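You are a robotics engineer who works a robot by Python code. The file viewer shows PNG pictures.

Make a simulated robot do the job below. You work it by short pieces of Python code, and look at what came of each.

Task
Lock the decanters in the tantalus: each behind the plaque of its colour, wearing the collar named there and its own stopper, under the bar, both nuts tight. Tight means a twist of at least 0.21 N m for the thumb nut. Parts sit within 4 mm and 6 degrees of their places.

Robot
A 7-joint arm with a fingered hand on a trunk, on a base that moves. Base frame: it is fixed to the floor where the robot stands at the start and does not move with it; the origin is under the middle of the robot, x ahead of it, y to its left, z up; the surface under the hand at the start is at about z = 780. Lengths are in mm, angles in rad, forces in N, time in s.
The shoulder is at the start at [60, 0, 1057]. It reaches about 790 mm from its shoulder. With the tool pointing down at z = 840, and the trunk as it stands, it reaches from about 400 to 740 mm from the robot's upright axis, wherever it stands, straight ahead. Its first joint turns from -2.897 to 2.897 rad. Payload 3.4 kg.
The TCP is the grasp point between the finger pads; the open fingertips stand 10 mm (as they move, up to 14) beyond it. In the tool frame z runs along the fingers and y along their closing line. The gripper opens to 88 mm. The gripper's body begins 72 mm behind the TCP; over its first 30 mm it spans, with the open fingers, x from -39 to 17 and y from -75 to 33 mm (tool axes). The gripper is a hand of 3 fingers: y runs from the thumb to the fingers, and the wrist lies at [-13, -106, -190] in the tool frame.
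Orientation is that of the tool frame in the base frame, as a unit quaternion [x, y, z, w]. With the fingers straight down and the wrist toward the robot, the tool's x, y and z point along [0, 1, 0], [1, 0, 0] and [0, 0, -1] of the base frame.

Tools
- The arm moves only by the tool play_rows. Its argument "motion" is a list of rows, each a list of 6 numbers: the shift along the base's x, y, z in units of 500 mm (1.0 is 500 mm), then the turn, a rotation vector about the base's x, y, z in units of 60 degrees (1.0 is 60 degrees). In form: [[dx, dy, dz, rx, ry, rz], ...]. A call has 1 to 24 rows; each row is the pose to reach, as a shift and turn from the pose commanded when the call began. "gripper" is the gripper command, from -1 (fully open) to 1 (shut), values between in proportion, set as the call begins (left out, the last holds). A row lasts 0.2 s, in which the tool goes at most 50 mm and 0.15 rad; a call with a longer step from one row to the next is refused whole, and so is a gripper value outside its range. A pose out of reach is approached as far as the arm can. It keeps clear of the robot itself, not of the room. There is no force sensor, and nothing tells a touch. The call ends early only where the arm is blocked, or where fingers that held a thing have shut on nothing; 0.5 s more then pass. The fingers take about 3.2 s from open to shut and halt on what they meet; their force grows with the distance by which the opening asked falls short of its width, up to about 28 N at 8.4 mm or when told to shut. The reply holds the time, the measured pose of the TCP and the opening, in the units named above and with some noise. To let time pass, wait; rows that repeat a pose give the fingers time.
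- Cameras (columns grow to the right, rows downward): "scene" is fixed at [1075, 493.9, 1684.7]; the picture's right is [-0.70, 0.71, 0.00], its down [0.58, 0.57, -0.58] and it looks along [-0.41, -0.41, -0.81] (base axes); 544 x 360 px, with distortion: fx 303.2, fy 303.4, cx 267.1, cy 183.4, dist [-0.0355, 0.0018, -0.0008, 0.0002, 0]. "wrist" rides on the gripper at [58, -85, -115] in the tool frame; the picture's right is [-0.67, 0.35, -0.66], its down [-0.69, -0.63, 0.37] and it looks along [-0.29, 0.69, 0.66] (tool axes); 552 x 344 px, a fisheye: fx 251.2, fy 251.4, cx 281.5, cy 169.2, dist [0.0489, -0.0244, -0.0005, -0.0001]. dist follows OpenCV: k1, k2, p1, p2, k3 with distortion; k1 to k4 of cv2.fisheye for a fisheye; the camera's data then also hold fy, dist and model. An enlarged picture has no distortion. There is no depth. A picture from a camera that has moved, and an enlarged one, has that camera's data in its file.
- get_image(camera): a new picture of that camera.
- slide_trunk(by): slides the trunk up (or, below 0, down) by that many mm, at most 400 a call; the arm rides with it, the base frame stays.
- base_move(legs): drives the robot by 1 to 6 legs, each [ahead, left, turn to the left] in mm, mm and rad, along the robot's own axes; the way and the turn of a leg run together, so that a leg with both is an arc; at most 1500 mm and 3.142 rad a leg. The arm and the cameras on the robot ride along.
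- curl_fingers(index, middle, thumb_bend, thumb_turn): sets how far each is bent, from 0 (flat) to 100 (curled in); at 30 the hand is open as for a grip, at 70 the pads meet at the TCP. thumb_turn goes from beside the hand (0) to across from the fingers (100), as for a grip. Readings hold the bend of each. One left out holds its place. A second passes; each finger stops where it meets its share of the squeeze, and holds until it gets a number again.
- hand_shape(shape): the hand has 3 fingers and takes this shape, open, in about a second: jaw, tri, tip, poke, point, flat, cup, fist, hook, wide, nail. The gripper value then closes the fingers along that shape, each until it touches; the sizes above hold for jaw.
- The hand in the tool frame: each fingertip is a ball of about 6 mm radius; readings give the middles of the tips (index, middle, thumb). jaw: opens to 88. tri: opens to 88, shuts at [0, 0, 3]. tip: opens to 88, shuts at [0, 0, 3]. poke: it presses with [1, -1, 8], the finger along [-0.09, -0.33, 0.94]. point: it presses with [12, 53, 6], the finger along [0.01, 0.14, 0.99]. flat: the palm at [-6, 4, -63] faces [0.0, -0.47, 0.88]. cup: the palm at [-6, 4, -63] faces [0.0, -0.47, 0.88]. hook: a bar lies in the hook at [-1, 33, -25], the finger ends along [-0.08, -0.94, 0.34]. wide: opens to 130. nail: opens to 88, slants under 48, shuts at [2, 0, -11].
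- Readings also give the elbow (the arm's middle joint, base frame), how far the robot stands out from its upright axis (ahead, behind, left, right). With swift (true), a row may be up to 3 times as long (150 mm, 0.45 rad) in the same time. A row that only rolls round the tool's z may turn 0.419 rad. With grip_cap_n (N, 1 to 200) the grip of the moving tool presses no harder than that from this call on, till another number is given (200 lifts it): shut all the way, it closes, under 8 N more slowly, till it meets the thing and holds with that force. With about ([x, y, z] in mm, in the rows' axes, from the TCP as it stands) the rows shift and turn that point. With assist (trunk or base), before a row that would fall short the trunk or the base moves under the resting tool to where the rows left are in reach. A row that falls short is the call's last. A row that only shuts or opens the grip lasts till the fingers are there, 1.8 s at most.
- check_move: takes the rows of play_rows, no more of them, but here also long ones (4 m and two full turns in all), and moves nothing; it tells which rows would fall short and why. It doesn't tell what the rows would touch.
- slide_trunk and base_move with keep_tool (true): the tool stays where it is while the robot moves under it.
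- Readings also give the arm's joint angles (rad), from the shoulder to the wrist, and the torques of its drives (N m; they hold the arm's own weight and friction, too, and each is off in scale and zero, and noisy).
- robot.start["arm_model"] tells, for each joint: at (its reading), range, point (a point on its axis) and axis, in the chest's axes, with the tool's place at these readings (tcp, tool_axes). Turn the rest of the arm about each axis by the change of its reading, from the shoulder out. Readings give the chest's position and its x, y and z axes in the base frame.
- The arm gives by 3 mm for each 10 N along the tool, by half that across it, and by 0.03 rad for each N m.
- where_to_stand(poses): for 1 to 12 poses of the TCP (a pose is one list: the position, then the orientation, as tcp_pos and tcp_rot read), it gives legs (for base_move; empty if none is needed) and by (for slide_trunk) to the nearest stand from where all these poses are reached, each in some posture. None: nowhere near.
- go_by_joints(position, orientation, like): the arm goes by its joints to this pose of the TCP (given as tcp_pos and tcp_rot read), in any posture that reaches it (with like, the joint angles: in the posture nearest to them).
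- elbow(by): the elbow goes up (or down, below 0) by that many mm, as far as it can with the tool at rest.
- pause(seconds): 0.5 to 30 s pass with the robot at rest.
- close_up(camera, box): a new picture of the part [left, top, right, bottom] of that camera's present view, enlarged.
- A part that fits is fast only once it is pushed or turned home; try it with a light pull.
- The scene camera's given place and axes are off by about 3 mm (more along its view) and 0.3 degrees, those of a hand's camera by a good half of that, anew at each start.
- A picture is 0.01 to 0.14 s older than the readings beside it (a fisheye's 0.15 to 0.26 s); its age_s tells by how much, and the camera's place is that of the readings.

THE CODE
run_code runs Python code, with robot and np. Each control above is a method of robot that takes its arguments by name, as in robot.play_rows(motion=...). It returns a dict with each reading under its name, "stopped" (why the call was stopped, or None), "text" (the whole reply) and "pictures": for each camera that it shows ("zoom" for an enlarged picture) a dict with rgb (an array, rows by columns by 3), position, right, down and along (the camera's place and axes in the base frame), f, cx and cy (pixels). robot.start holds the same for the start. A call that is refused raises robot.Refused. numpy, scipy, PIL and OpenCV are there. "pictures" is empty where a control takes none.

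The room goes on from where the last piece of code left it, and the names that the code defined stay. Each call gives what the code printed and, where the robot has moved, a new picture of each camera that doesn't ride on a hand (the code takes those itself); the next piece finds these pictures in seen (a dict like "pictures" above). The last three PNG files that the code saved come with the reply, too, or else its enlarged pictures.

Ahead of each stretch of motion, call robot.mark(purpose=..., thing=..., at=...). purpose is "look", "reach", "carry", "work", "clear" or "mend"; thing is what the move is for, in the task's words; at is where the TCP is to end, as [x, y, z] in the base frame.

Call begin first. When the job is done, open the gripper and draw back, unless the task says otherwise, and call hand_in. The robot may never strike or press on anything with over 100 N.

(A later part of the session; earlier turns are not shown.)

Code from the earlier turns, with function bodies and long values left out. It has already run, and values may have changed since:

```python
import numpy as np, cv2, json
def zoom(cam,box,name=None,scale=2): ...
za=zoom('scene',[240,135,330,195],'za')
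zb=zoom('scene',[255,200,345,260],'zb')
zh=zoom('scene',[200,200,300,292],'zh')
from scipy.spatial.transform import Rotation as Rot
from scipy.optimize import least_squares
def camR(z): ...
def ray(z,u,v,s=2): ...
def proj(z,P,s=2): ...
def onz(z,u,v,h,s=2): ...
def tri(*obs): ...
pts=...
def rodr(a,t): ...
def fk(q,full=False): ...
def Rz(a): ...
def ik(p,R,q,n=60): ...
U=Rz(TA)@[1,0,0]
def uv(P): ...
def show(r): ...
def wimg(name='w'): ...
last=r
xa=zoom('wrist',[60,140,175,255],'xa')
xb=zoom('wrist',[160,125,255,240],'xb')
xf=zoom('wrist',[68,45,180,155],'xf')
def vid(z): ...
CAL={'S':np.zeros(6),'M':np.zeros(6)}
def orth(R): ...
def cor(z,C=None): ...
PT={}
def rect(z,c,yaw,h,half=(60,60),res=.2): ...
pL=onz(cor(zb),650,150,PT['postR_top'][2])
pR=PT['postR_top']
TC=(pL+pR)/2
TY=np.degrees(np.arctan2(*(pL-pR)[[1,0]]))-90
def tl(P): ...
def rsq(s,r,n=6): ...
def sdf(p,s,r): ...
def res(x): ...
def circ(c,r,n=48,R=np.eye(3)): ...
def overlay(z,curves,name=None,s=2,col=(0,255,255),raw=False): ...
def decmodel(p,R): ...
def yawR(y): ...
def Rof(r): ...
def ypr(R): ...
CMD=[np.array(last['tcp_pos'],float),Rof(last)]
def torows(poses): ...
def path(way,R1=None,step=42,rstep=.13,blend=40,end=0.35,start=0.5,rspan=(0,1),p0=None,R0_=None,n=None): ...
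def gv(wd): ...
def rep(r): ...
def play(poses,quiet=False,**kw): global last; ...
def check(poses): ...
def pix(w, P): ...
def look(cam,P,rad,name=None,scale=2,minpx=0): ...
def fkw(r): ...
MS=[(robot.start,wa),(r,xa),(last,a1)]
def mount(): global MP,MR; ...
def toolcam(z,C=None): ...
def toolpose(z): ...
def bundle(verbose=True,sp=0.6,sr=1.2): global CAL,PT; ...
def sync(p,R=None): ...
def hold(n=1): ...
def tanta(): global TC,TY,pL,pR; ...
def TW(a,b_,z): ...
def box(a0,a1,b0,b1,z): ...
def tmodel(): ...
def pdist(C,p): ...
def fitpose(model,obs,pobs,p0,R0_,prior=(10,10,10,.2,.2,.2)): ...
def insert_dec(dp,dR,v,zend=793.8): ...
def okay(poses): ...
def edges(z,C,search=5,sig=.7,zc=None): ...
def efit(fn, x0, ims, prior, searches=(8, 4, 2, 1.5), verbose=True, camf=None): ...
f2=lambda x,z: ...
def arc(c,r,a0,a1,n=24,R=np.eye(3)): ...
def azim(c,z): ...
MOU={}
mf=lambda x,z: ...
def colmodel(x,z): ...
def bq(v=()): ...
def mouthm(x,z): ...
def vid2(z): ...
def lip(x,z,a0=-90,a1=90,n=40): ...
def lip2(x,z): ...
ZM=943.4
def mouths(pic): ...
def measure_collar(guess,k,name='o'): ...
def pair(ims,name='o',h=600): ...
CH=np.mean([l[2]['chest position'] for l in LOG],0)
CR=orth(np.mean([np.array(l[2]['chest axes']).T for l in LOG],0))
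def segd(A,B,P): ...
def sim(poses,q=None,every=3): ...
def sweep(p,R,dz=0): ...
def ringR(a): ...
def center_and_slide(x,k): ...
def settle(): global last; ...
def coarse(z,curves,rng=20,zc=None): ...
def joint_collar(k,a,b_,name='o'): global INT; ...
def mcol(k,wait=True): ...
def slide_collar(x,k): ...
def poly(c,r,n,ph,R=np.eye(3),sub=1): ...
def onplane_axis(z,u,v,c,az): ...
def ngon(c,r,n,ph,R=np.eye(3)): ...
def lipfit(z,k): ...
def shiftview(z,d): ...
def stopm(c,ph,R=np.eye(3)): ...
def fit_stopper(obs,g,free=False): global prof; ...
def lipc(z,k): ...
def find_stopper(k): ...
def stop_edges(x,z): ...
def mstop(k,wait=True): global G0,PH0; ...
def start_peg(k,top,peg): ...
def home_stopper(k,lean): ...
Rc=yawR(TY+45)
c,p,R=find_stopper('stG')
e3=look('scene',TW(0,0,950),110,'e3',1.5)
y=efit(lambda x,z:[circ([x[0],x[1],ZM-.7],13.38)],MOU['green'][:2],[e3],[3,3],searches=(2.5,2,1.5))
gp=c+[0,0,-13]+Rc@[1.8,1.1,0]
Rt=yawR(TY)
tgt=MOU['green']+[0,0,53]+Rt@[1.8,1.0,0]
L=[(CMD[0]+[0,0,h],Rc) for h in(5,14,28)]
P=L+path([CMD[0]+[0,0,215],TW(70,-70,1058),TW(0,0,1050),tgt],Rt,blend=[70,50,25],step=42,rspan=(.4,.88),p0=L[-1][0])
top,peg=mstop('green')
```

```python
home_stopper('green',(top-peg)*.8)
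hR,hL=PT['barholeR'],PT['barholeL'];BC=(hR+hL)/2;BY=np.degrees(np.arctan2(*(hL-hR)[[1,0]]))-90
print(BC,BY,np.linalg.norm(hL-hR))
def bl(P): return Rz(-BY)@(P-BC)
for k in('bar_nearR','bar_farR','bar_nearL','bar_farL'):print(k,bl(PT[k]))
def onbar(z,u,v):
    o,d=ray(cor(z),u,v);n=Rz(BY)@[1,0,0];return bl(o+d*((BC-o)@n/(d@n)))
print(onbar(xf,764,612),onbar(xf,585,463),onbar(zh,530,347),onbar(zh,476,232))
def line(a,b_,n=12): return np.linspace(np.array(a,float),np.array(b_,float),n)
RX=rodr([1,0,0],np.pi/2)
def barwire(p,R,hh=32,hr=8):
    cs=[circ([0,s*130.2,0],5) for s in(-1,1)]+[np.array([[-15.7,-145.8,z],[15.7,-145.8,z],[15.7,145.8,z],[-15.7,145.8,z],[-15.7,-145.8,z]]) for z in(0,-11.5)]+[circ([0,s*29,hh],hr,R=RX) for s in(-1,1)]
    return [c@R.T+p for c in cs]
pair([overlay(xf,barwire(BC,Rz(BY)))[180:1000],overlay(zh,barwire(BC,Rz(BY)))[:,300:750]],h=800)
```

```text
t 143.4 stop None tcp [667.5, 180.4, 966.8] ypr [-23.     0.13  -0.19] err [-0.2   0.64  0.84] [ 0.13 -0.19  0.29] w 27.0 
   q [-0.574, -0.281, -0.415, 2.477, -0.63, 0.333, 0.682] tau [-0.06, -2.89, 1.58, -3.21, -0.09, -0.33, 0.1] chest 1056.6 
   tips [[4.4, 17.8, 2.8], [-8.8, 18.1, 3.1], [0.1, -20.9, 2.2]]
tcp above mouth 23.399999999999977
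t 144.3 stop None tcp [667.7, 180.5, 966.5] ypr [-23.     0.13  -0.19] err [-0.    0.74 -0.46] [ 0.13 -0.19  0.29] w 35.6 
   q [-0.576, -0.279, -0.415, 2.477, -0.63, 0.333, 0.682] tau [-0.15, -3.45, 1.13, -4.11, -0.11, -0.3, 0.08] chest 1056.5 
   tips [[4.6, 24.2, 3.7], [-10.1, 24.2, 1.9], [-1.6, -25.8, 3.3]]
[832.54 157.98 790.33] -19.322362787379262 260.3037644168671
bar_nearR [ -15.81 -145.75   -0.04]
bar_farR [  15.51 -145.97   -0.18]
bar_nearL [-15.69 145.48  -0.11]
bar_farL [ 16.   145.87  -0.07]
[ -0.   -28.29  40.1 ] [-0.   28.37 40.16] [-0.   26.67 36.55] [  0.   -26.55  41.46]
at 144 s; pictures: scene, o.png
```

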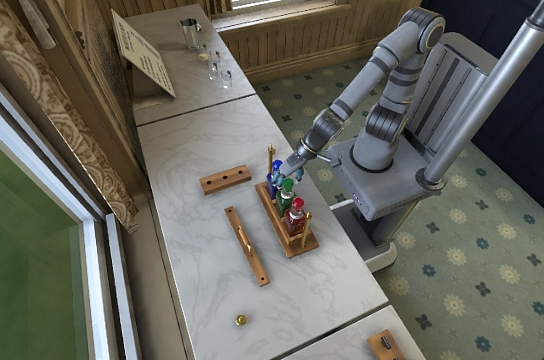

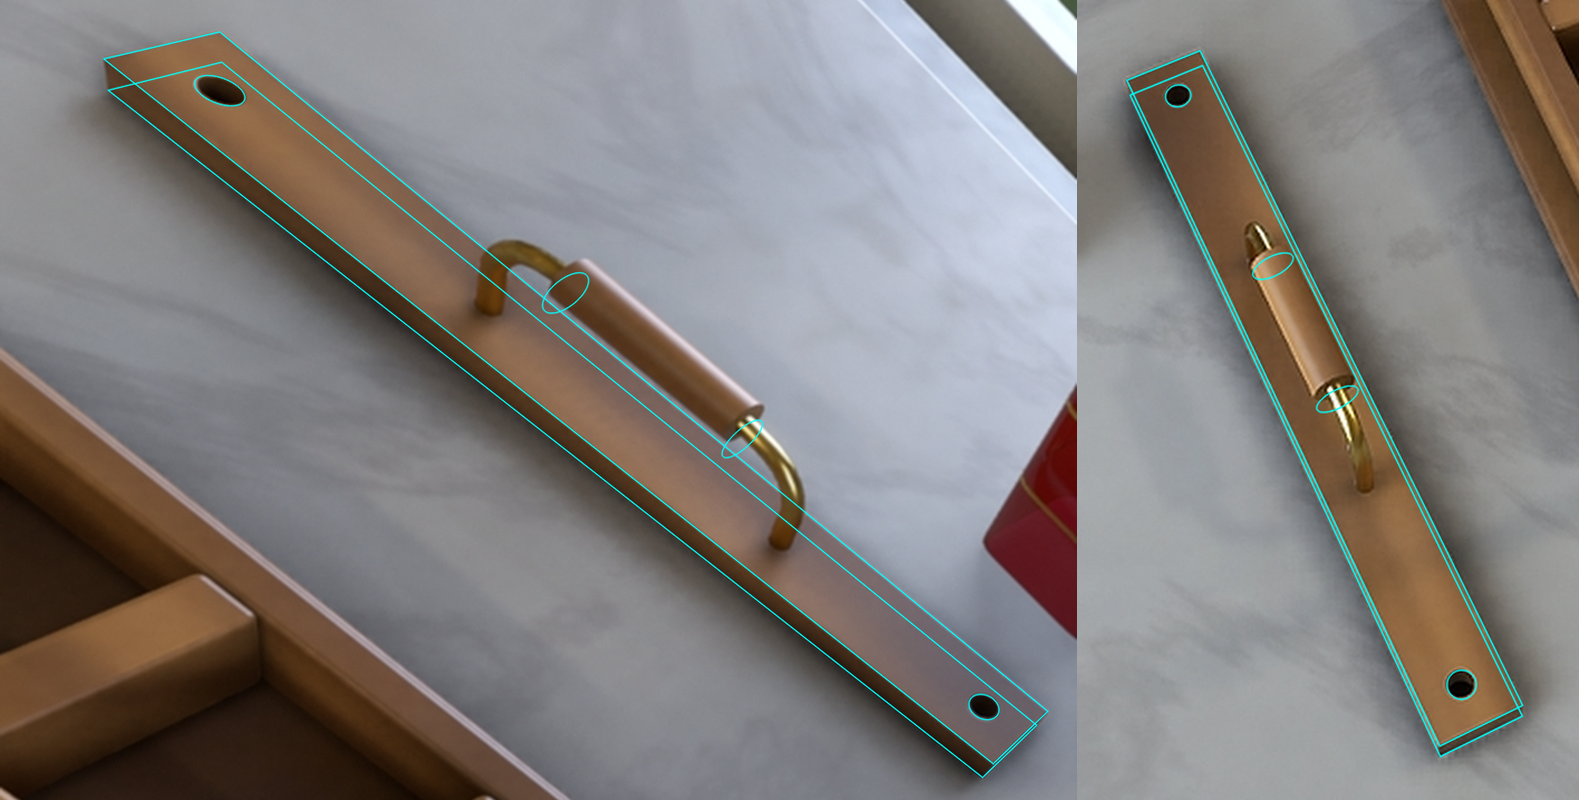

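```python
Rbar=rodr(Rz(BY)@[0,1,0],np.radians(10))@yawR(BY)
HC=BC+[0,0,40];HT=np.array([-1.2,-0.5,1.8])
gp=HC-Rbar@HT;pre=gp-Rbar@[0,0,40]
P=path([np.r_[CMD[0][:2],1035],np.r_[pre[:2],1030]+10*U,pre],Rbar,rspan=(.15,.6),blend=[40,80])
q=sim(P+[(gp,Rbar)],every=2);okay(P+[(gp,Rbar)])
print([tl(x).round() for x in fk(q,True)[2]@CR.T+CH][3:],tl(gp+Rbar@MP))
robot.mark(purpose='reach',thing='bar',at=gp.tolist())
play(P,gripper=gv(46));settle()
e1=look('wrist',HC-[0,0,20],170,'e1');MS.append((last,e1))
e3=look('scene',TW(0,0,960),175,'e3')
```

```text
0 [  0.   5. 987.] -23.0 [-0.6  -0.33 -0.42  2.44 -0.6   0.42  0.64] 0.0 elbow [-376.  -83. 1314.] forearm-post [236, 244] hand [139, 150] cam [232, 145]
2 [  34.   14. 1034.] -22.0 [-0.73 -0.25 -0.53  2.19 -0.41  0.6   0.44] 0.0 elbow [-354.  -78. 1317.] forearm-post [266, 266] hand [176, 172] cam [253, 166]
4 [ 110.   34. 1032.] -21.0 [-0.81  0.17 -0.72  1.8   0.11  0.69  0.02] 0.0 elbow [-274.   -5. 1309.] forearm-post [273, 256] hand [222, 193] cam [268, 161]
6 [169.  50. 990.] -19.0 [-0.63  0.51 -0.64  1.51  0.39  0.76 -0.15] 0.0 elbow [-204.   34. 1270.] forearm-post [269, 234] hand [246, 205] cam [279, 155]
8 [171.  52. 912.] -19.0 [-0.57  0.62 -0.55  1.6   0.48  0.56 -0.22] 0.0 elbow [-182.   42. 1251.] forearm-post [222, 176] hand [219, 170] cam [259, 112]
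10 [168.  52. 871.] -19.0 [-0.53  0.69 -0.48  1.63  0.53  0.46 -0.27] 0.0 elbow [-169.   43. 1239.] forearm-post [203, 149] hand [211, 160] cam [256, 104]
11 [161.  51. 832.] -19.0 [-0.48  0.74 -0.41  1.67  0.58  0.35 -0.33] 0.0 elbow [-157.   42. 1228.] forearm-post [188, 127] hand [209, 157] cam [253, 97]
[array([-157.,   42., 1228.]), array([ -62.,   47., 1182.]), array([  91.,   34., 1037.]), array([123.,  36., 975.])] [ 93.87 104.52 959.81]
t 148.0 stop None tcp [839.8, 158.5, 873.8] ypr [-19.37   3.42   9.45] err [-0.45  1.96  2.39] [ 0.11  0.02 -0.05] w 47.0 
   q [-0.506, 0.672, -0.445, 1.635, 0.482, 0.449, -0.236] tau [-0.65, -11.95, -1.43, -3.49, -0.06, -0.18, 0.05] chest 1057.6 
   tips [[4.9, 28.6, 3.5], [-9.7, 29.0, 3.4], [-0.1, -30.0, 3.0]]
at 148 s; pictures: scene, e1.png, e3.png
```

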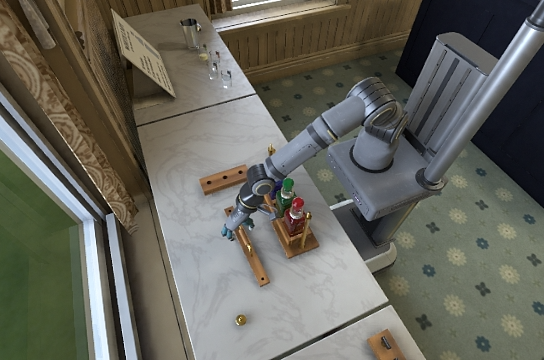

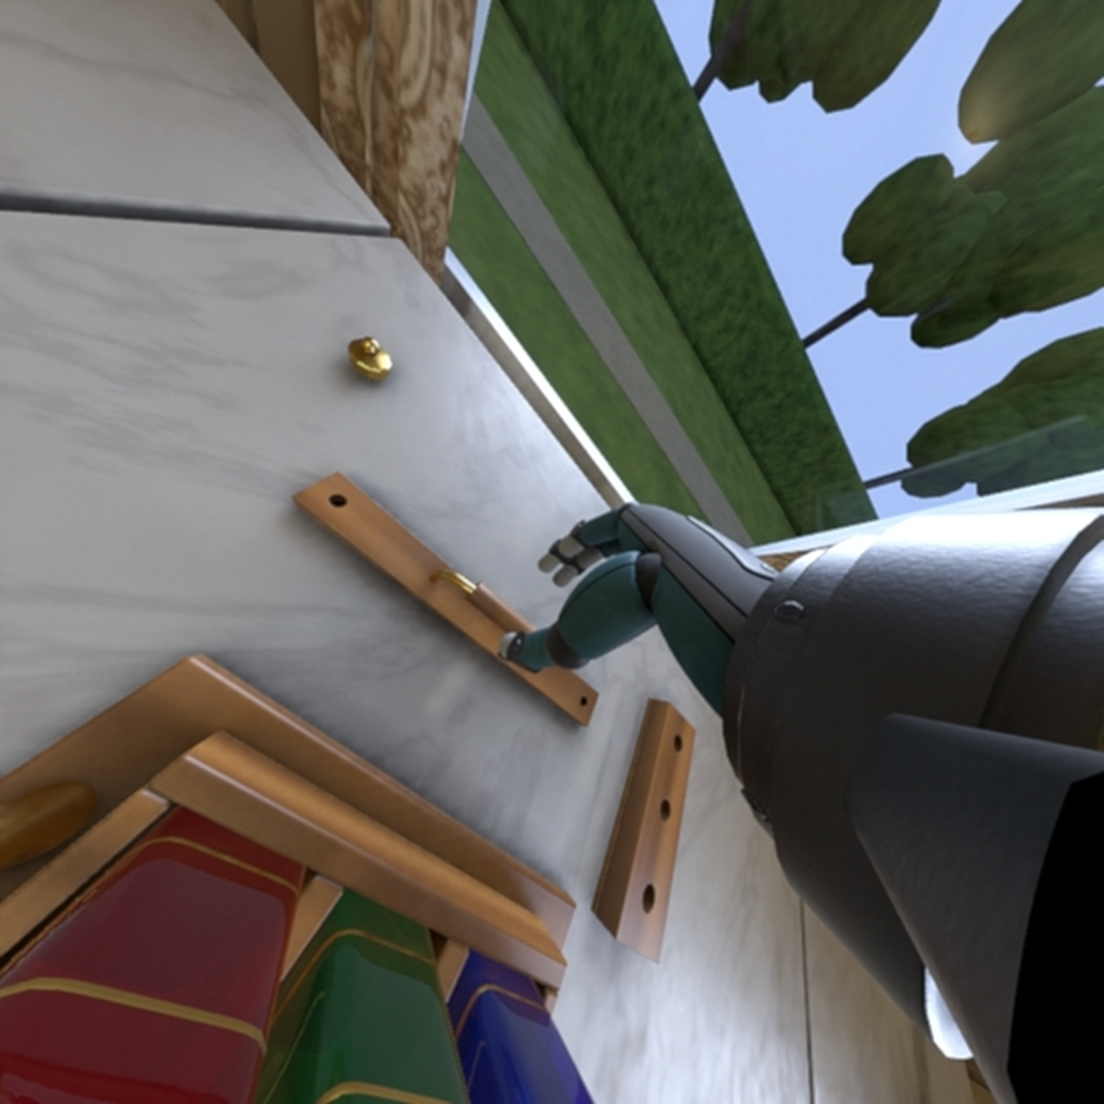

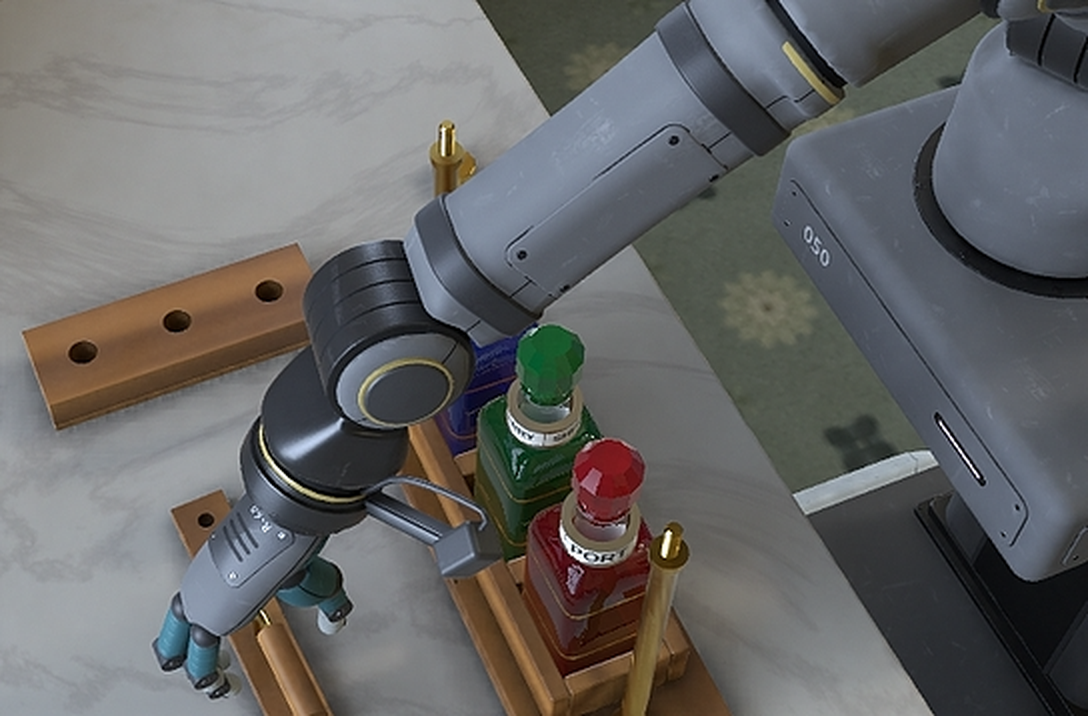

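```python
def bar_edges(p,R,z,ends=(-1,1)):
    cs=[]
    for s in ends:
        cs+=[circ([0,s*130.2,0],4.75,20),line([-13,s*145.8,0],[13,s*145.8,0],10)]
        for t in(-1,1): cs.append(line([t*15.75,s*75,0],[t*15.75,s*142,0],14))
    return [c@R.T+p for c in cs]
eL=look('wrist',BC+Rz(BY)@[0,115,0],45);eR=look('wrist',BC+Rz(BY)@[0,-115,0],45)
g=coarse(eL,bar_edges(BC,Rz(BY),None,(1,)),20)
d=efit(lambda x,z:bar_edges(BC+x,Rz(BY),z),g,[eL,eR],[1,1,1],searches=(8,4,2,1.5))
for z,k in((eL,'barholeL'),(eR,'barholeR')):
    y=efit(lambda x,zz:bar_edges(BC+x,Rz(BY),zz,(1 if k[-1]=='L' else -1,)),d,[z],[.3,.3,.3],searches=(3,2,1.5))
    pts[k]+=[(z,*proj(cor(z),PT[k]+y)[0])]
pts['rack4']+=[(e1,667,702)]
bq(['barholeL','barholeR']);p,R=toolpose(e1);print(CAL[vid(e1)],p-CMD[0])
hR,hL=PT['barholeR'],PT['barholeL'];BC=(hR+hL)/2;HC=BC+[0,0,40];gp=HC-Rbar@HT
sync(p)
play(path([gp],Rbar,step=14),gripper=gv(30))
f1=look('wrist',HC,45);f2=look('scene',HC,70)
play(hold(),gripper=1,grip_cap_n=18)
g1=look('wrist',HC,45);g2=look('scene',HC,150)
pair([f1['rgb'],g1['rgb'],overlay(g2,barwire(BC,Rz(BY),40,7.5))[:,300:800]])
```

```text
efit [-1.1   0.03 -0.04] n 113 inl 0.81
efit [-0.88 -0.05 -0.07] n 59 inl 0.78
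efit [-1.14  0.03 -0.07] n 54 inl 0.98
cost 76.80964465437995
S [ 0.99  1.73 -2.76  5.34 -1.55 -2.78] [1.4  0.97 1.46 0.9  1.24 0.96]
M [ 1.42 -0.04  0.21 -0.54 -1.02  0.64] [0.36 0.4  1.07 1.08 1.07 1.01]
barholeR [789.28  35.1  790.47] [0.52 0.67 0.9 ] res [0.5  0.25 0.27 0.58 0.6  0.12 0.26 0.47 0.42 0.14]
barholeL [875.42 280.63 790.41] [0.65 0.8  0.91] res [0.89 0.3  0.29 0.07 0.04]

tantalus [ 665.26  175.22 1004.69] -23.29434559798011 260.49402581309295
[ 0.17 -0.59  0.32  0.74  0.3  -0.34] [-1.08  1.31 -0.2 ]
t 149.8 stop None tcp [833.0, 157.8, 833.0] ypr [-19.37   3.26   9.48] err [-0.51 -0.93  0.88] [-0.05  0.05 -0.04] w 27.7 
   q [-0.45, 0.733, -0.37, 1.669, 0.522, 0.342, -0.284] tau [-0.19, -12.26, -1.03, -3.31, 0.01, -0.21, 0.06] chest 1057.6 
   tips [[4.9, 18.6, 2.8], [-8.5, 19.9, 3.0], [-0.1, -18.4, 2.6]]
t 151.4 stop None tcp [832.9, 157.9, 832.6] ypr [-19.37   3.26   9.48] err [-0.61 -0.83  0.48] [-0.05  0.05 -0.04] w 10.3 
   q [-0.449, 0.733, -0.368, 1.669, 0.522, 0.342, -0.286] tau [-0.32, -12.65, -1.18, -3.86, 0.02, -0.33, 0.07] chest 1057.6 
   tips [[4.9, 10.3, 4.7], [-10.0, 12.0, 3.1], [0.0, -12.0, 1.6]]
at 151 s; pictures: scene, o.png
```

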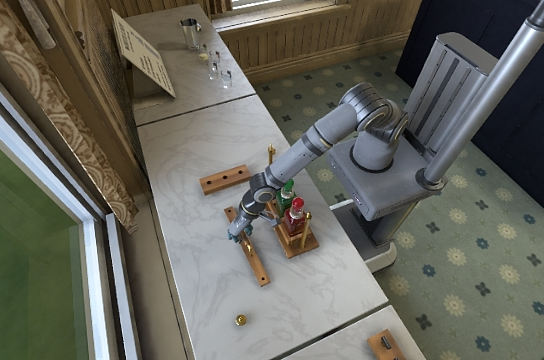

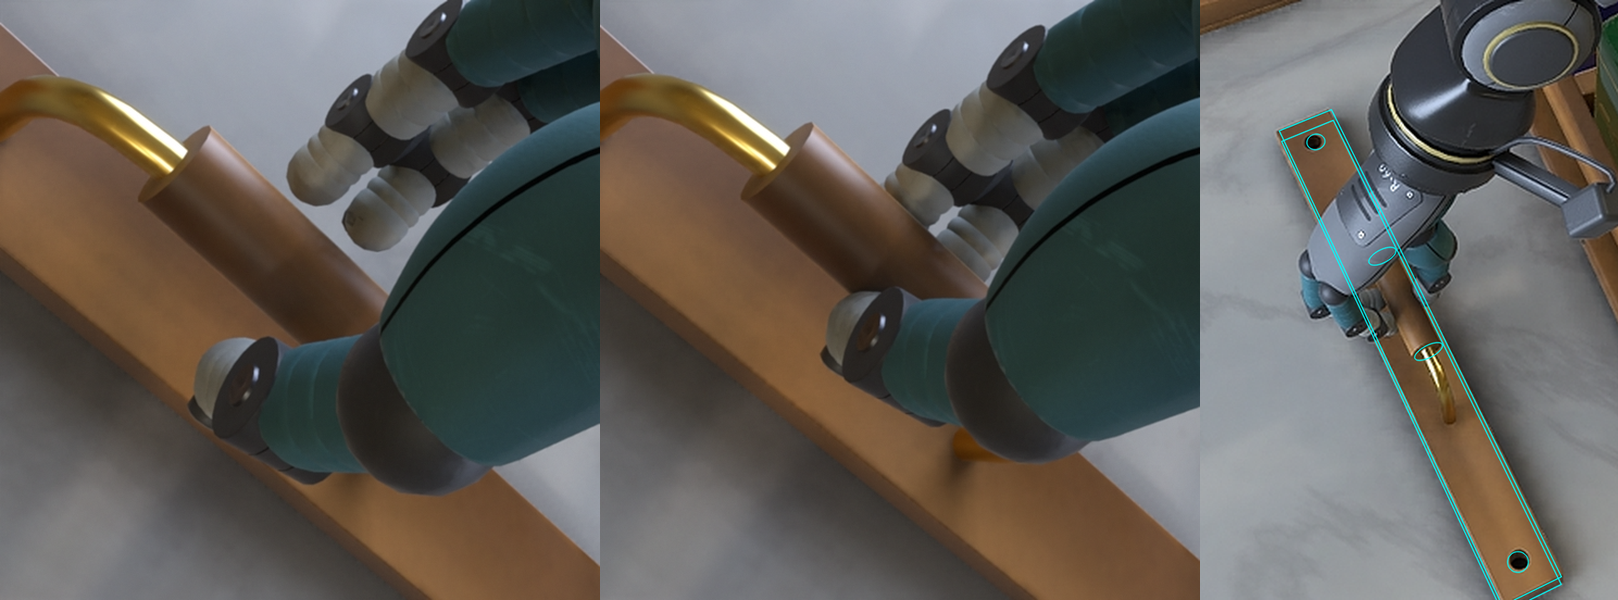

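```python
Q=Rz(TY-BY);Rt=Q@Rbar;off=Q@(CMD[0]-BC)
tgt=np.r_[TC[:2],1004.7+11.5+28]+off
L=[(CMD[0]+[0,0,h],Rbar) for h in(6,20)]
P=L+path([np.r_[CMD[0][:2],tgt[2]+15],tgt+[0,0,15],tgt],Rt,blend=[80,12],step=34,rspan=(.2,.8),p0=L[-1][0],start=.7)
print(len(P));okay(P+[(tgt-[0,0,50],Rt)])
robot.mark(purpose='carry',thing='bar',at=(tgt-[0,0,49]).tolist())
play(P);settle()
def barpics(zb):
    return [look(c,TW(0,s*120,zb),r) for c,r in(('wrist',42),('scene',60)) for s in(1,-1)]
BP=barpics(1025)
M=barwire(tgt-off,Rz(TY),40,7.5)+[circ(pL,3.2),circ(pR,3.2)]
pair([overlay(z,M) for z in BP[:2]],'o',700);pair([overlay(z,M)[:,200:900] for z in BP[2:]],'o2',600)
```

```text
16
t 155.5 stop None tcp [665.8, 176.5, 1086.4] ypr [-23.     4.36   9.21] err [-0.68  0.5   0.51] [0.45 0.   0.26] w 9.5 
   q [-0.838, -0.367, -0.602, 2.051, -0.37, 0.956, 0.375] tau [-0.25, -2.68, 1.91, -5.3, -0.11, -0.34, 0.05] chest 1057.5 
   tips [[2.5, 10.5, 2.8], [-9.9, 10.9, 2.5], [-1.1, -12.0, 2.0]]
at 156 s; pictures: scene, o.png, o2.png
```

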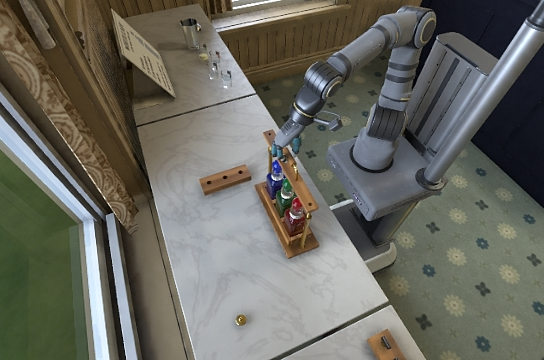

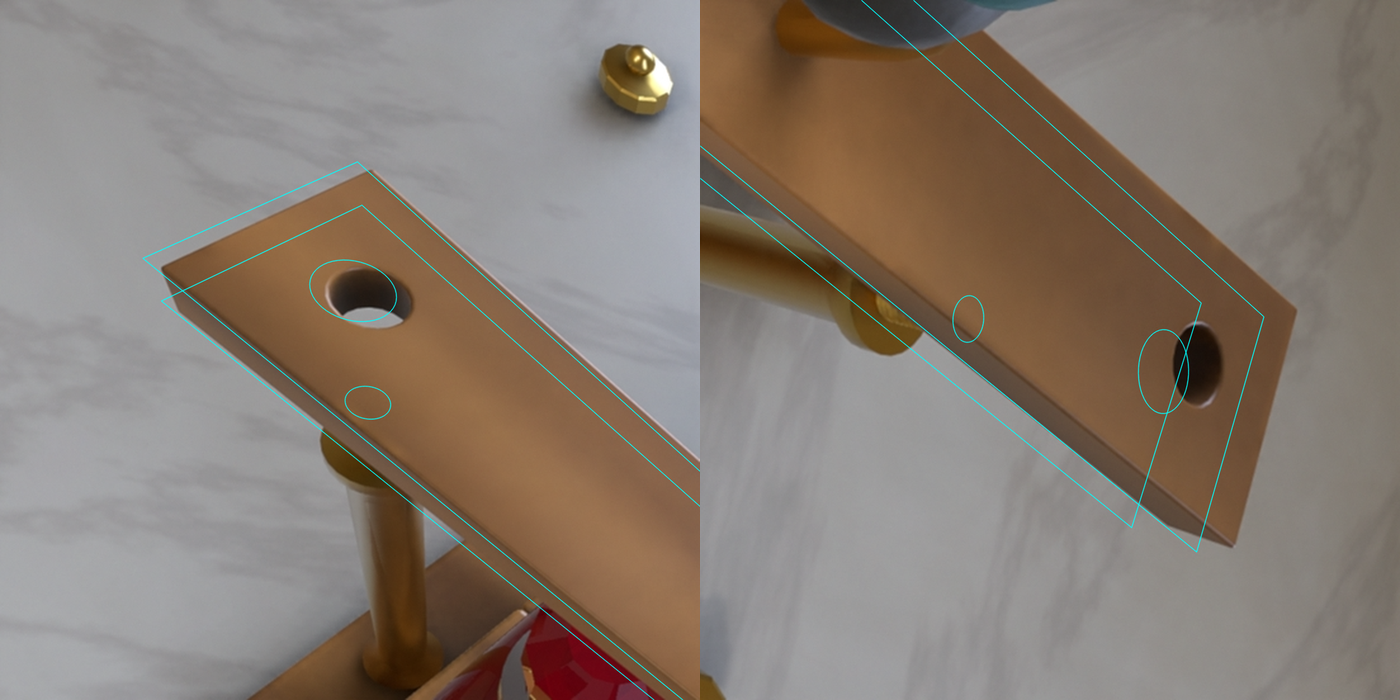

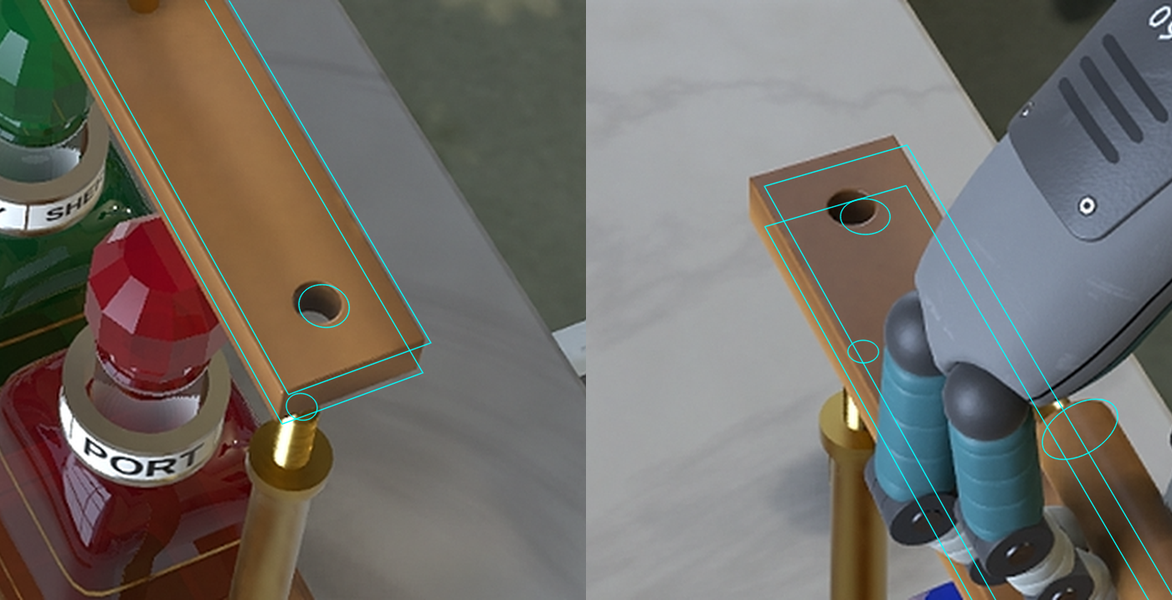

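```python
def postm(x,z):
    c=np.array([x[0],x[1],0.]);a=azim(c,z);n=Rz(a)@[0,1,0]
    return [circ(c+[0,0,x[2]],x[3],24),arc(c+[0,0,x[4]],x[5],a+40,a+320,40)]+[line(c+s*n*x[6]+[0,0,900],c+s*n*x[6]+[0,0,960],14) for s in(1,-1)]+[line(c+s*n*x[7]+[0,0,988],c+s*n*x[7]+[0,0,1001],8) for s in(1,-1)]
cL=pts['postL_top'][0][0]
xR=efit(postm,np.r_[pR,3,983.6,10,7,4],[za,xa,xb],[1,1,1,.5,1,1,1,.5],searches=(3,2,1.5))
xL=efit(postm,np.r_[pL,3,983.6,10,7,4],[zb,cL],[1,1,1,.5,1,1,1,.5],searches=(3,2,1.5))
print(np.linalg.norm(xL[:2]-xR[:2]))
def poststat(z,which=(0,1)):
    cs=[]
    for x in [(xL,xR)[i] for i in which]:
        c=np.array([x[0],x[1],0.]);a=azim(c,z);n=Rz(a)@[0,1,0]
        cs+=[arc(c+[0,0,x[4]],x[5],a+80,a+280,30)]+[line(c+s*n*x[6]+[0,0,880],c+s*n*x[6]+[0,0,960],14) for s in(1,-1)]
    return cs
def viewfix(ims,fn,rng=20):
    # correct one wrist view (6 dof) from known static edges
    v=vid(ims[0]);R0=orth(camR(ims[0]));CAL[v]=np.zeros(6)
    shiftview(ims[0],coarse(ims[0],fn(cor(ims[0]),0),rng))
    for S in(10,6,3,2,1.5):
        Cs=[fn(cor(z),i) for i,z in enumerate(ims)];D=[[edges(z,C,S) for C in cs] for z,cs in zip(ims,Cs)]
        def res(e):
            C_=dict(CAL);C_[v]=e;o=[]
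            for z,cs,d in zip(ims,Cs,D):
                zc=cor(z,C_);o+=[(((proj(zc,C,1)-E)*n).sum(1))[ok] for C,(E,n,ok) in zip(cs,d)]
            return np.concatenate(o+[e/[.8,.8,.8,1.2,1.2,1.2]*.5])
        s=least_squares(res,CAL[v],loss='cauchy',f_scale=max(S/5,.5));CAL[v]=s.x
    print('view',CAL[v],np.mean(np.abs(s.fun)<.6))
def barpose(x): return x[:3],Rz(TY)@Rot.from_rotvec(x[3:6],degrees=True).as_matrix()
def fit_bar(BP,p0,R0_):
    viewfix(BP[:2],lambda z,i:poststat(z,(i,)))
    H=[]
    for j,s in enumerate((1,-1)):
        ob=[]
        for z in(BP[j],BP[2+j]):
            g=coarse(z,bar_edges(p0,R0_,None,(s,)),32)
            y=efit(lambda x,zz:bar_edges(p0+x,R0_,zz,(s,)),g,[z],[.3,.3,.3],searches=(4,2),verbose=False)
            ob.append((cor(z),*proj(cor(z),p0+y+R0_@[0,s*130.2,0])[0]))
        h,e=tri(*ob);H.append(h);print('hole',tl(h),e)
    dv=tl(H[0])-tl(H[1]);x0=np.r_[(H[0]+H[1])/2,np.degrees(dv[2]/dv[1]),0,-np.degrees(dv[0]/dv[1])]
    x=efit(lambda x,z:bar_edges(*barpose(x),z),x0,BP,[3,3,3,3,5,3],searches=(6,4,2,1.5))
    bp,bR=barpose(x)
    for s,X in((1,xL),(-1,xR)): print('under hole - stud top',Rz(-TY)@(bp+bR@[0,s*130.2,-11.5]-X[:3]))
    M=lambda z:bar_edges(bp,bR,z)+poststat(cor(z))
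    pair([overlay(z,M(z)) for z in BP[:2]],'o',650);pair([overlay(z,M(z))[:,200:900] for z in BP[2:]],'o2',600)
    return bp,bR
bp,bR=fit_bar(BP,tgt-off,Rz(TY))
```

```text
efit [ 613.82   55.5  1004.81    3.03  983.76    9.01    6.45    3.96] n 281 inl 0.88
efit [ 716.63  294.84 1005.      3.1   984.25    8.98    6.34    3.83] n 218 inl 0.88
260.48189697124366
view [-1.92  0.33  0.15 -0.27  1.38 -0.08] 0.9210526315789473
hole [   0.1   128.68 1043.11] [0.35 0.35]
hole [   1.95 -132.66 1045.27] [0.04 0.04]
efit [ 665.28  172.84 1043.9    -0.73   -0.23    0.43] n 210 inl 0.87
under hole - stud top [ 0.15 -2.32 25.75]
under hole - stud top [ 1.9  -2.2  29.24]
at 156 s; pictures: o.png, o2.png
```

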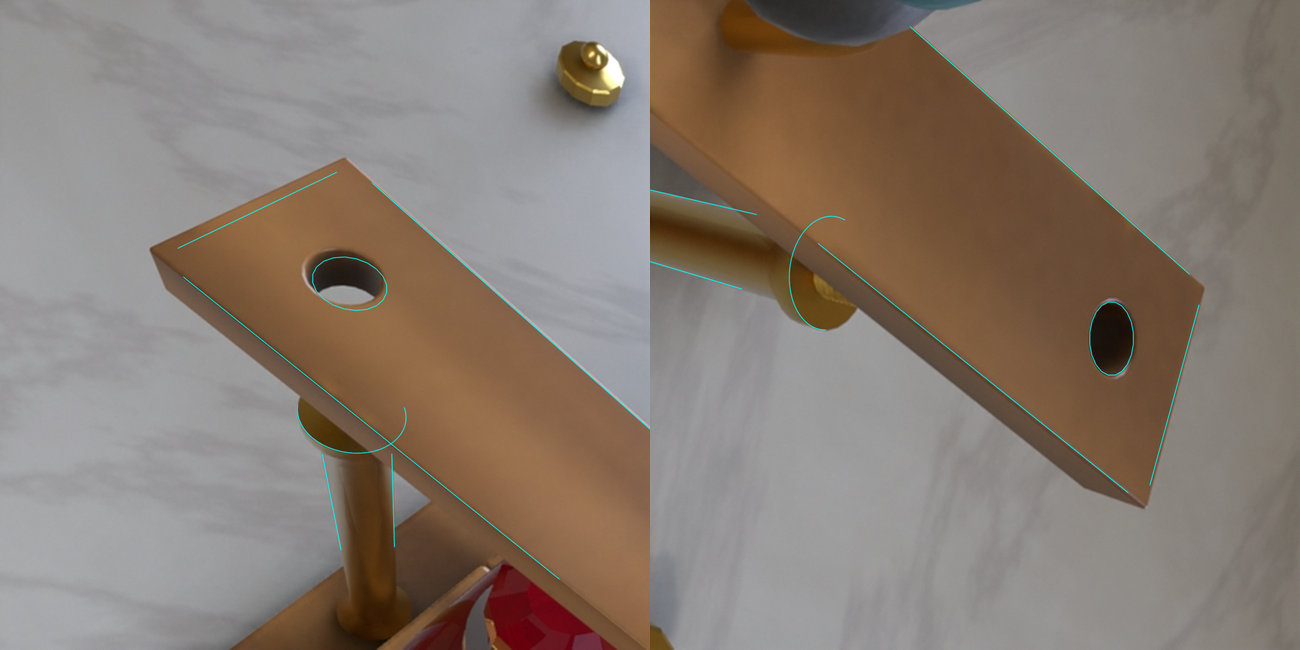

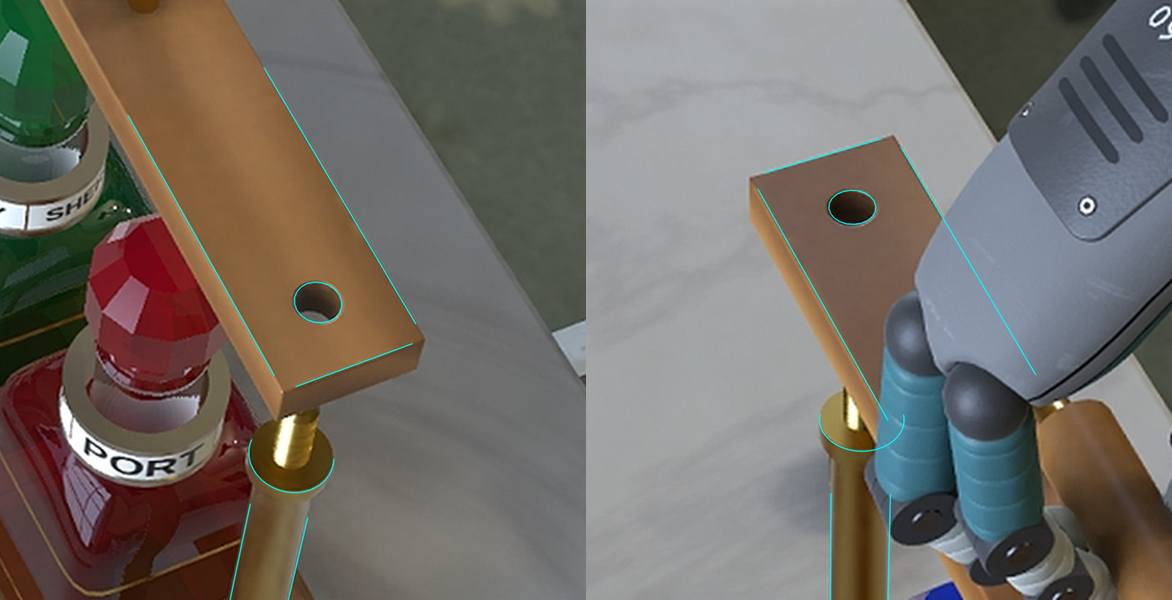

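```python
def jointfit(ims,fn,x0,prior,searches=(8,5,3,2,1.5),vp=(1.,1.,1.,1.5,1.5,1.5)):
    # ims[0] is a wrist picture; its view's pose error is solved too. fn(x,i,zc)->curves
    v=vid(ims[0]);x0=np.array(x0,float);X=np.r_[CAL.get(v,np.zeros(6)),x0]
    for S in searches:
        CAL[v]=X[:6];zs=[cor(z) for z in ims]
        D=[[edges(z,C,S,zc=zs[i]) for C in fn(X[6:],i,zs[i])] for i,z in enumerate(ims)]
        def res(X):
            C_=dict(CAL);C_[v]=X[:6];o=[]
            for i,(z,d) in enumerate(zip(ims,D)):
                zc=cor(z,C_);o+=[(((proj(zc,C,1)-E)*n).sum(1))[ok] for C,(E,n,ok) in zip(fn(X[6:],i,zs[i]),d)]
            return np.concatenate(o+[X[:6]/vp*.5,(X[6:]-x0)/prior])
        s=least_squares(res,X,loss='soft_l1' if S>4 else 'cauchy',f_scale=max(S/5,.5),max_nfev=30);X=s.x
    CAL[v]=X[:6];print('view',X[:6],'x',X[6:],'inl',np.mean(np.abs(s.fun)<.6).round(2),len(s.fun));return X[6:]
def refine_bar(BP,bp,bR):
    x0=np.r_[bp,Rot.from_matrix(Rz(-TY)@bR).as_rotvec(degrees=True)]
    fn=lambda x,i,z:bar_edges(*barpose(x),z,((1,-1)[i%2],))+poststat(z,(i%2,))
    x=jointfit(BP,fn,x0,[5,5,5,3,5,3],searches=(12,8,5,3,2));bp,bR=barpose(x)
    for s,X in((1,xL),(-1,xR)): print('under hole - stud top',Rz(-TY)@(bp+bR@[0,s*130.2,-11.5]-X[:3]))
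    I=[overlay(z,fn(x,i,cor(z))) for i,z in enumerate(BP)]
    pair(I[:2],'o',650);pair([i[:,200:900] for i in I[2:]],'o2',550)
    return bp,bR
bp,bR=refine_bar(BP,bp,bR)
```

```text
view [-0.51  0.16  1.16 -2.12 -4.1  -0.23] x [ 665.63  173.09 1044.37   -0.63    0.52    0.42] inl 0.75 389
under hole - stud top [ 0.24 -1.93 26.45]
under hole - stud top [ 1.94 -1.82 29.48]
at 156 s; pictures: o.png, o2.png
```

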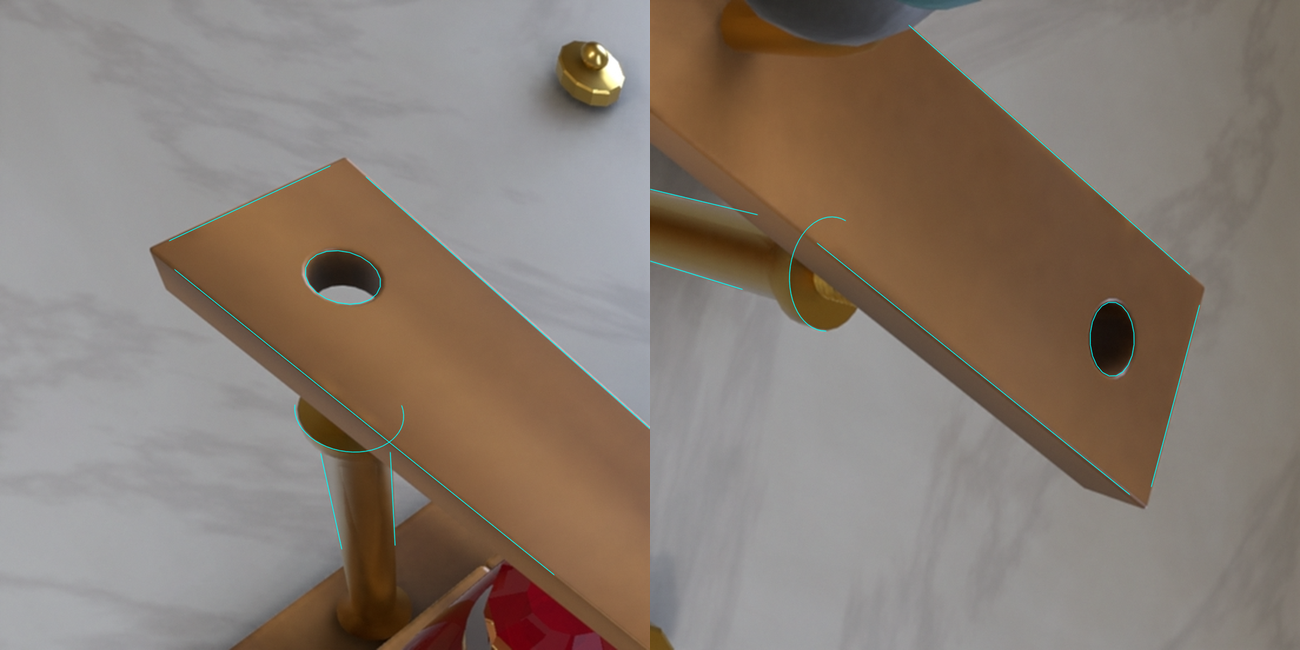

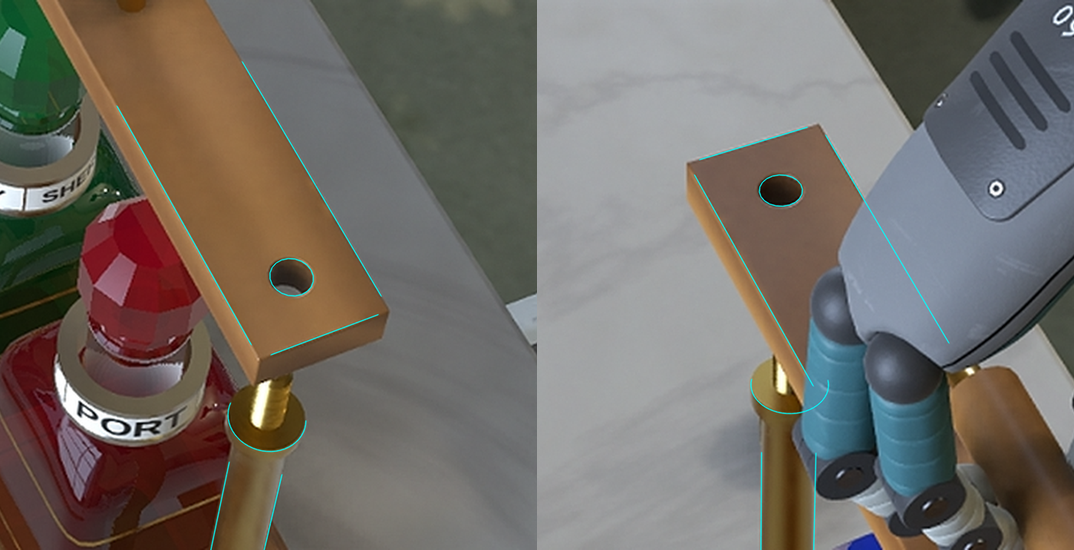

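```python
PC=(xL[:3]+xR[:3])/2;PY=np.degrees(np.arctan2(*(xL-xR)[[1,0]]))-90;print(PC,PY)
def bar_to(bp,bR,gap,roll=False):
    rv=Rot.from_matrix(Rz(-PY)@bR).as_rotvec()
    Rn=Rz(PY)@Rot.from_rotvec([0,0 if roll else rv[1],0]).as_matrix();Q=Rn@bR.T
    bn=PC+[0,0,gap]+Rn@[0,0,11.5]
    return (bn+Q@(CMD[0]-bp),Q@CMD[1]),bn,Rn
(pt,Rt),bn,Rn=bar_to(bp,bR,3.5)
play(path([pt],Rt,step=10));settle()
BP=barpics(1010)
bp,bR=refine_bar(BP,*fit_bar(BP,bn,Rn))
```

```text
[ 665.22  175.17 1004.91] -23.24602716381584
t 157.2 stop None tcp [667.7, 177.8, 1061.3] ypr [-23.42   4.64   8.81] err [ 1.7   0.18 -0.15] [ 0.09 -0.12  0.19] w 9.5 
   q [-0.824, -0.354, -0.606, 2.122, -0.375, 0.869, 0.396] tau [0.08, -3.67, 2.09, -4.77, -0.17, -0.42, 0.11] chest 1057.5 
   tips [[2.5, 10.5, 2.8], [-9.9, 10.9, 2.5], [-1.1, -12.0, 2.0]]
view [ 0.1  -1.37 -1.68 -3.09 -2.01 -0.23] 0.7580645161290323
hole [   0.33  131.36 1021.84] [0.03 0.03]
hole [   0.84 -129.2  1022.3 ] [0.39 0.39]
efit [ 666.15  176.   1022.25   -0.23    0.16    0.1 ] n 221 inl 0.68
under hole - stud top [0.39 1.04 5.23]
under hole - stud top [0.61 1.12 6.45]
view [-0.28 -1.7  -0.8  -4.74 -2.98  0.14] x [ 666.17  175.97 1021.7    -0.02    0.21    0.13] inl 0.77 380
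under hole - stud top [0.34 1.06 5.15]
under hole - stud top [0.7  1.14 5.45]
at 158 s; pictures: scene, o.png, o2.png
```

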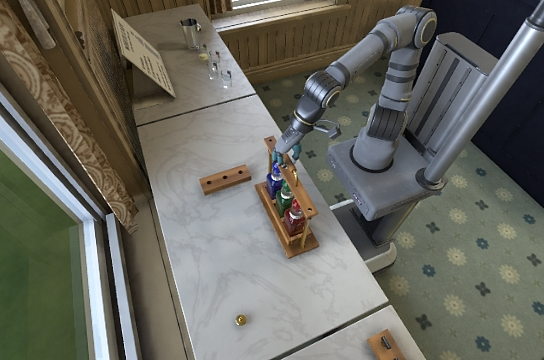

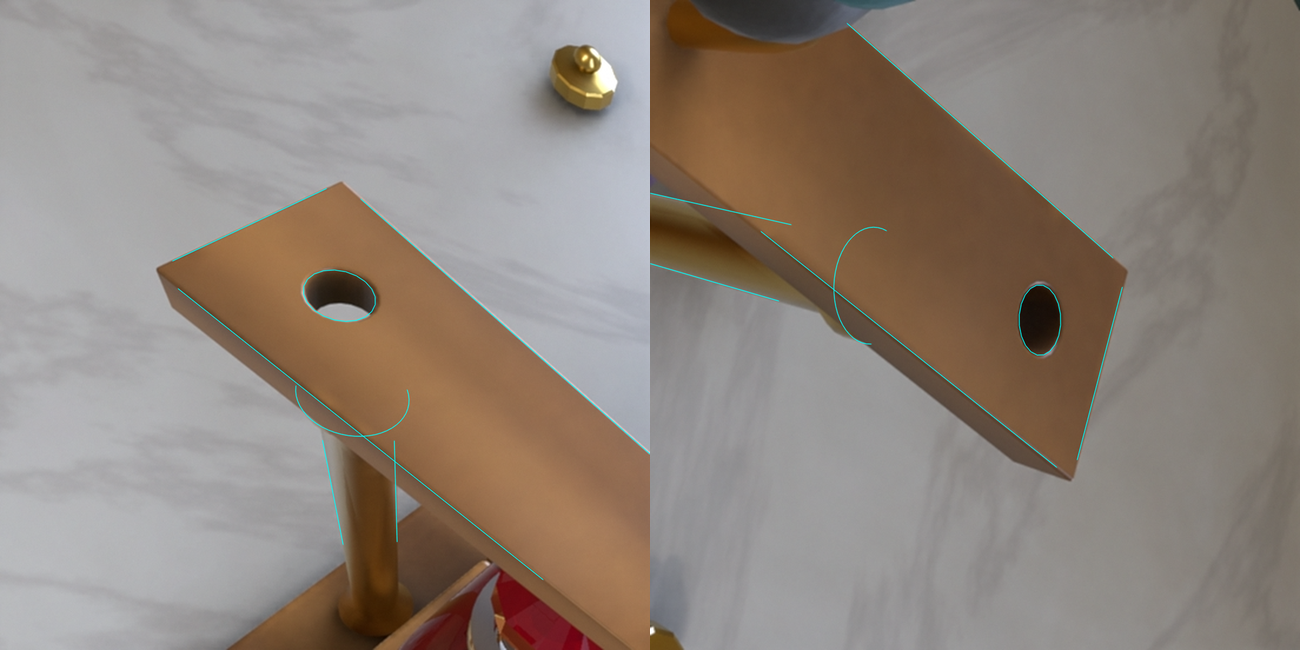

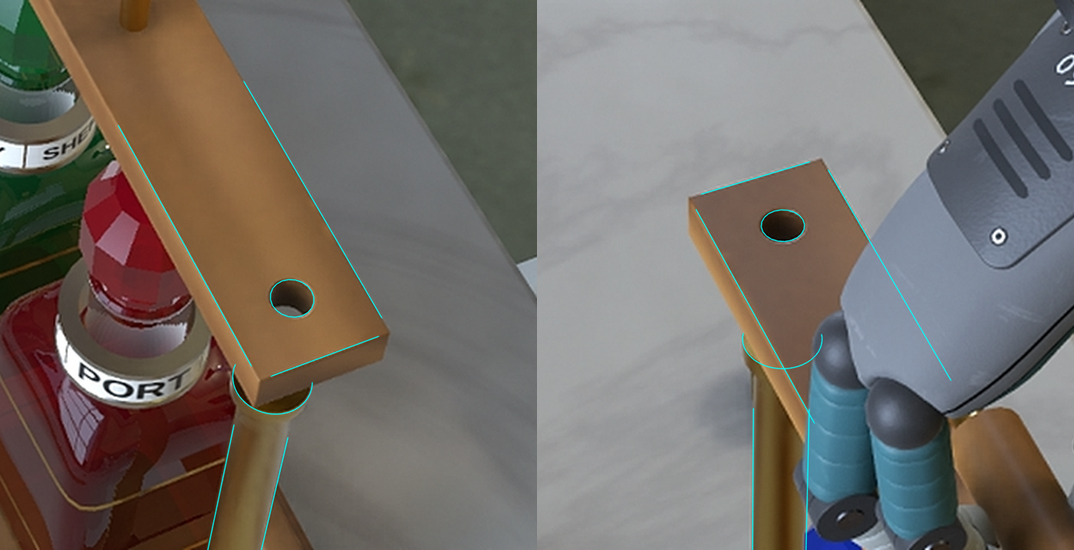

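```python
k1=look('wrist',TW(-30,105,815),62,'k1');k2=look('wrist',TW(-10,-140,815),85,'k2')
for k in('base_nearL','d5','box_nearL'):print(k,proj(cor(k1),PT[k]))
for k in('base_nearR','d3','rack1','rack2'):print(k,proj(cor(k2),PT[k]))
```

```text
base_nearL [[265.14 471.1 ]]
d5 [[1086.74  789.69]]
box_nearL [[545.87 517.35]]
base_nearR [[452.5  703.23]]
d3 [[148.38 276.93]]
rack1 [[1075.5   420.53]]
rack2 [[890.12 276.71]]
at 158 s; pictures: k1.png, k2.png
```

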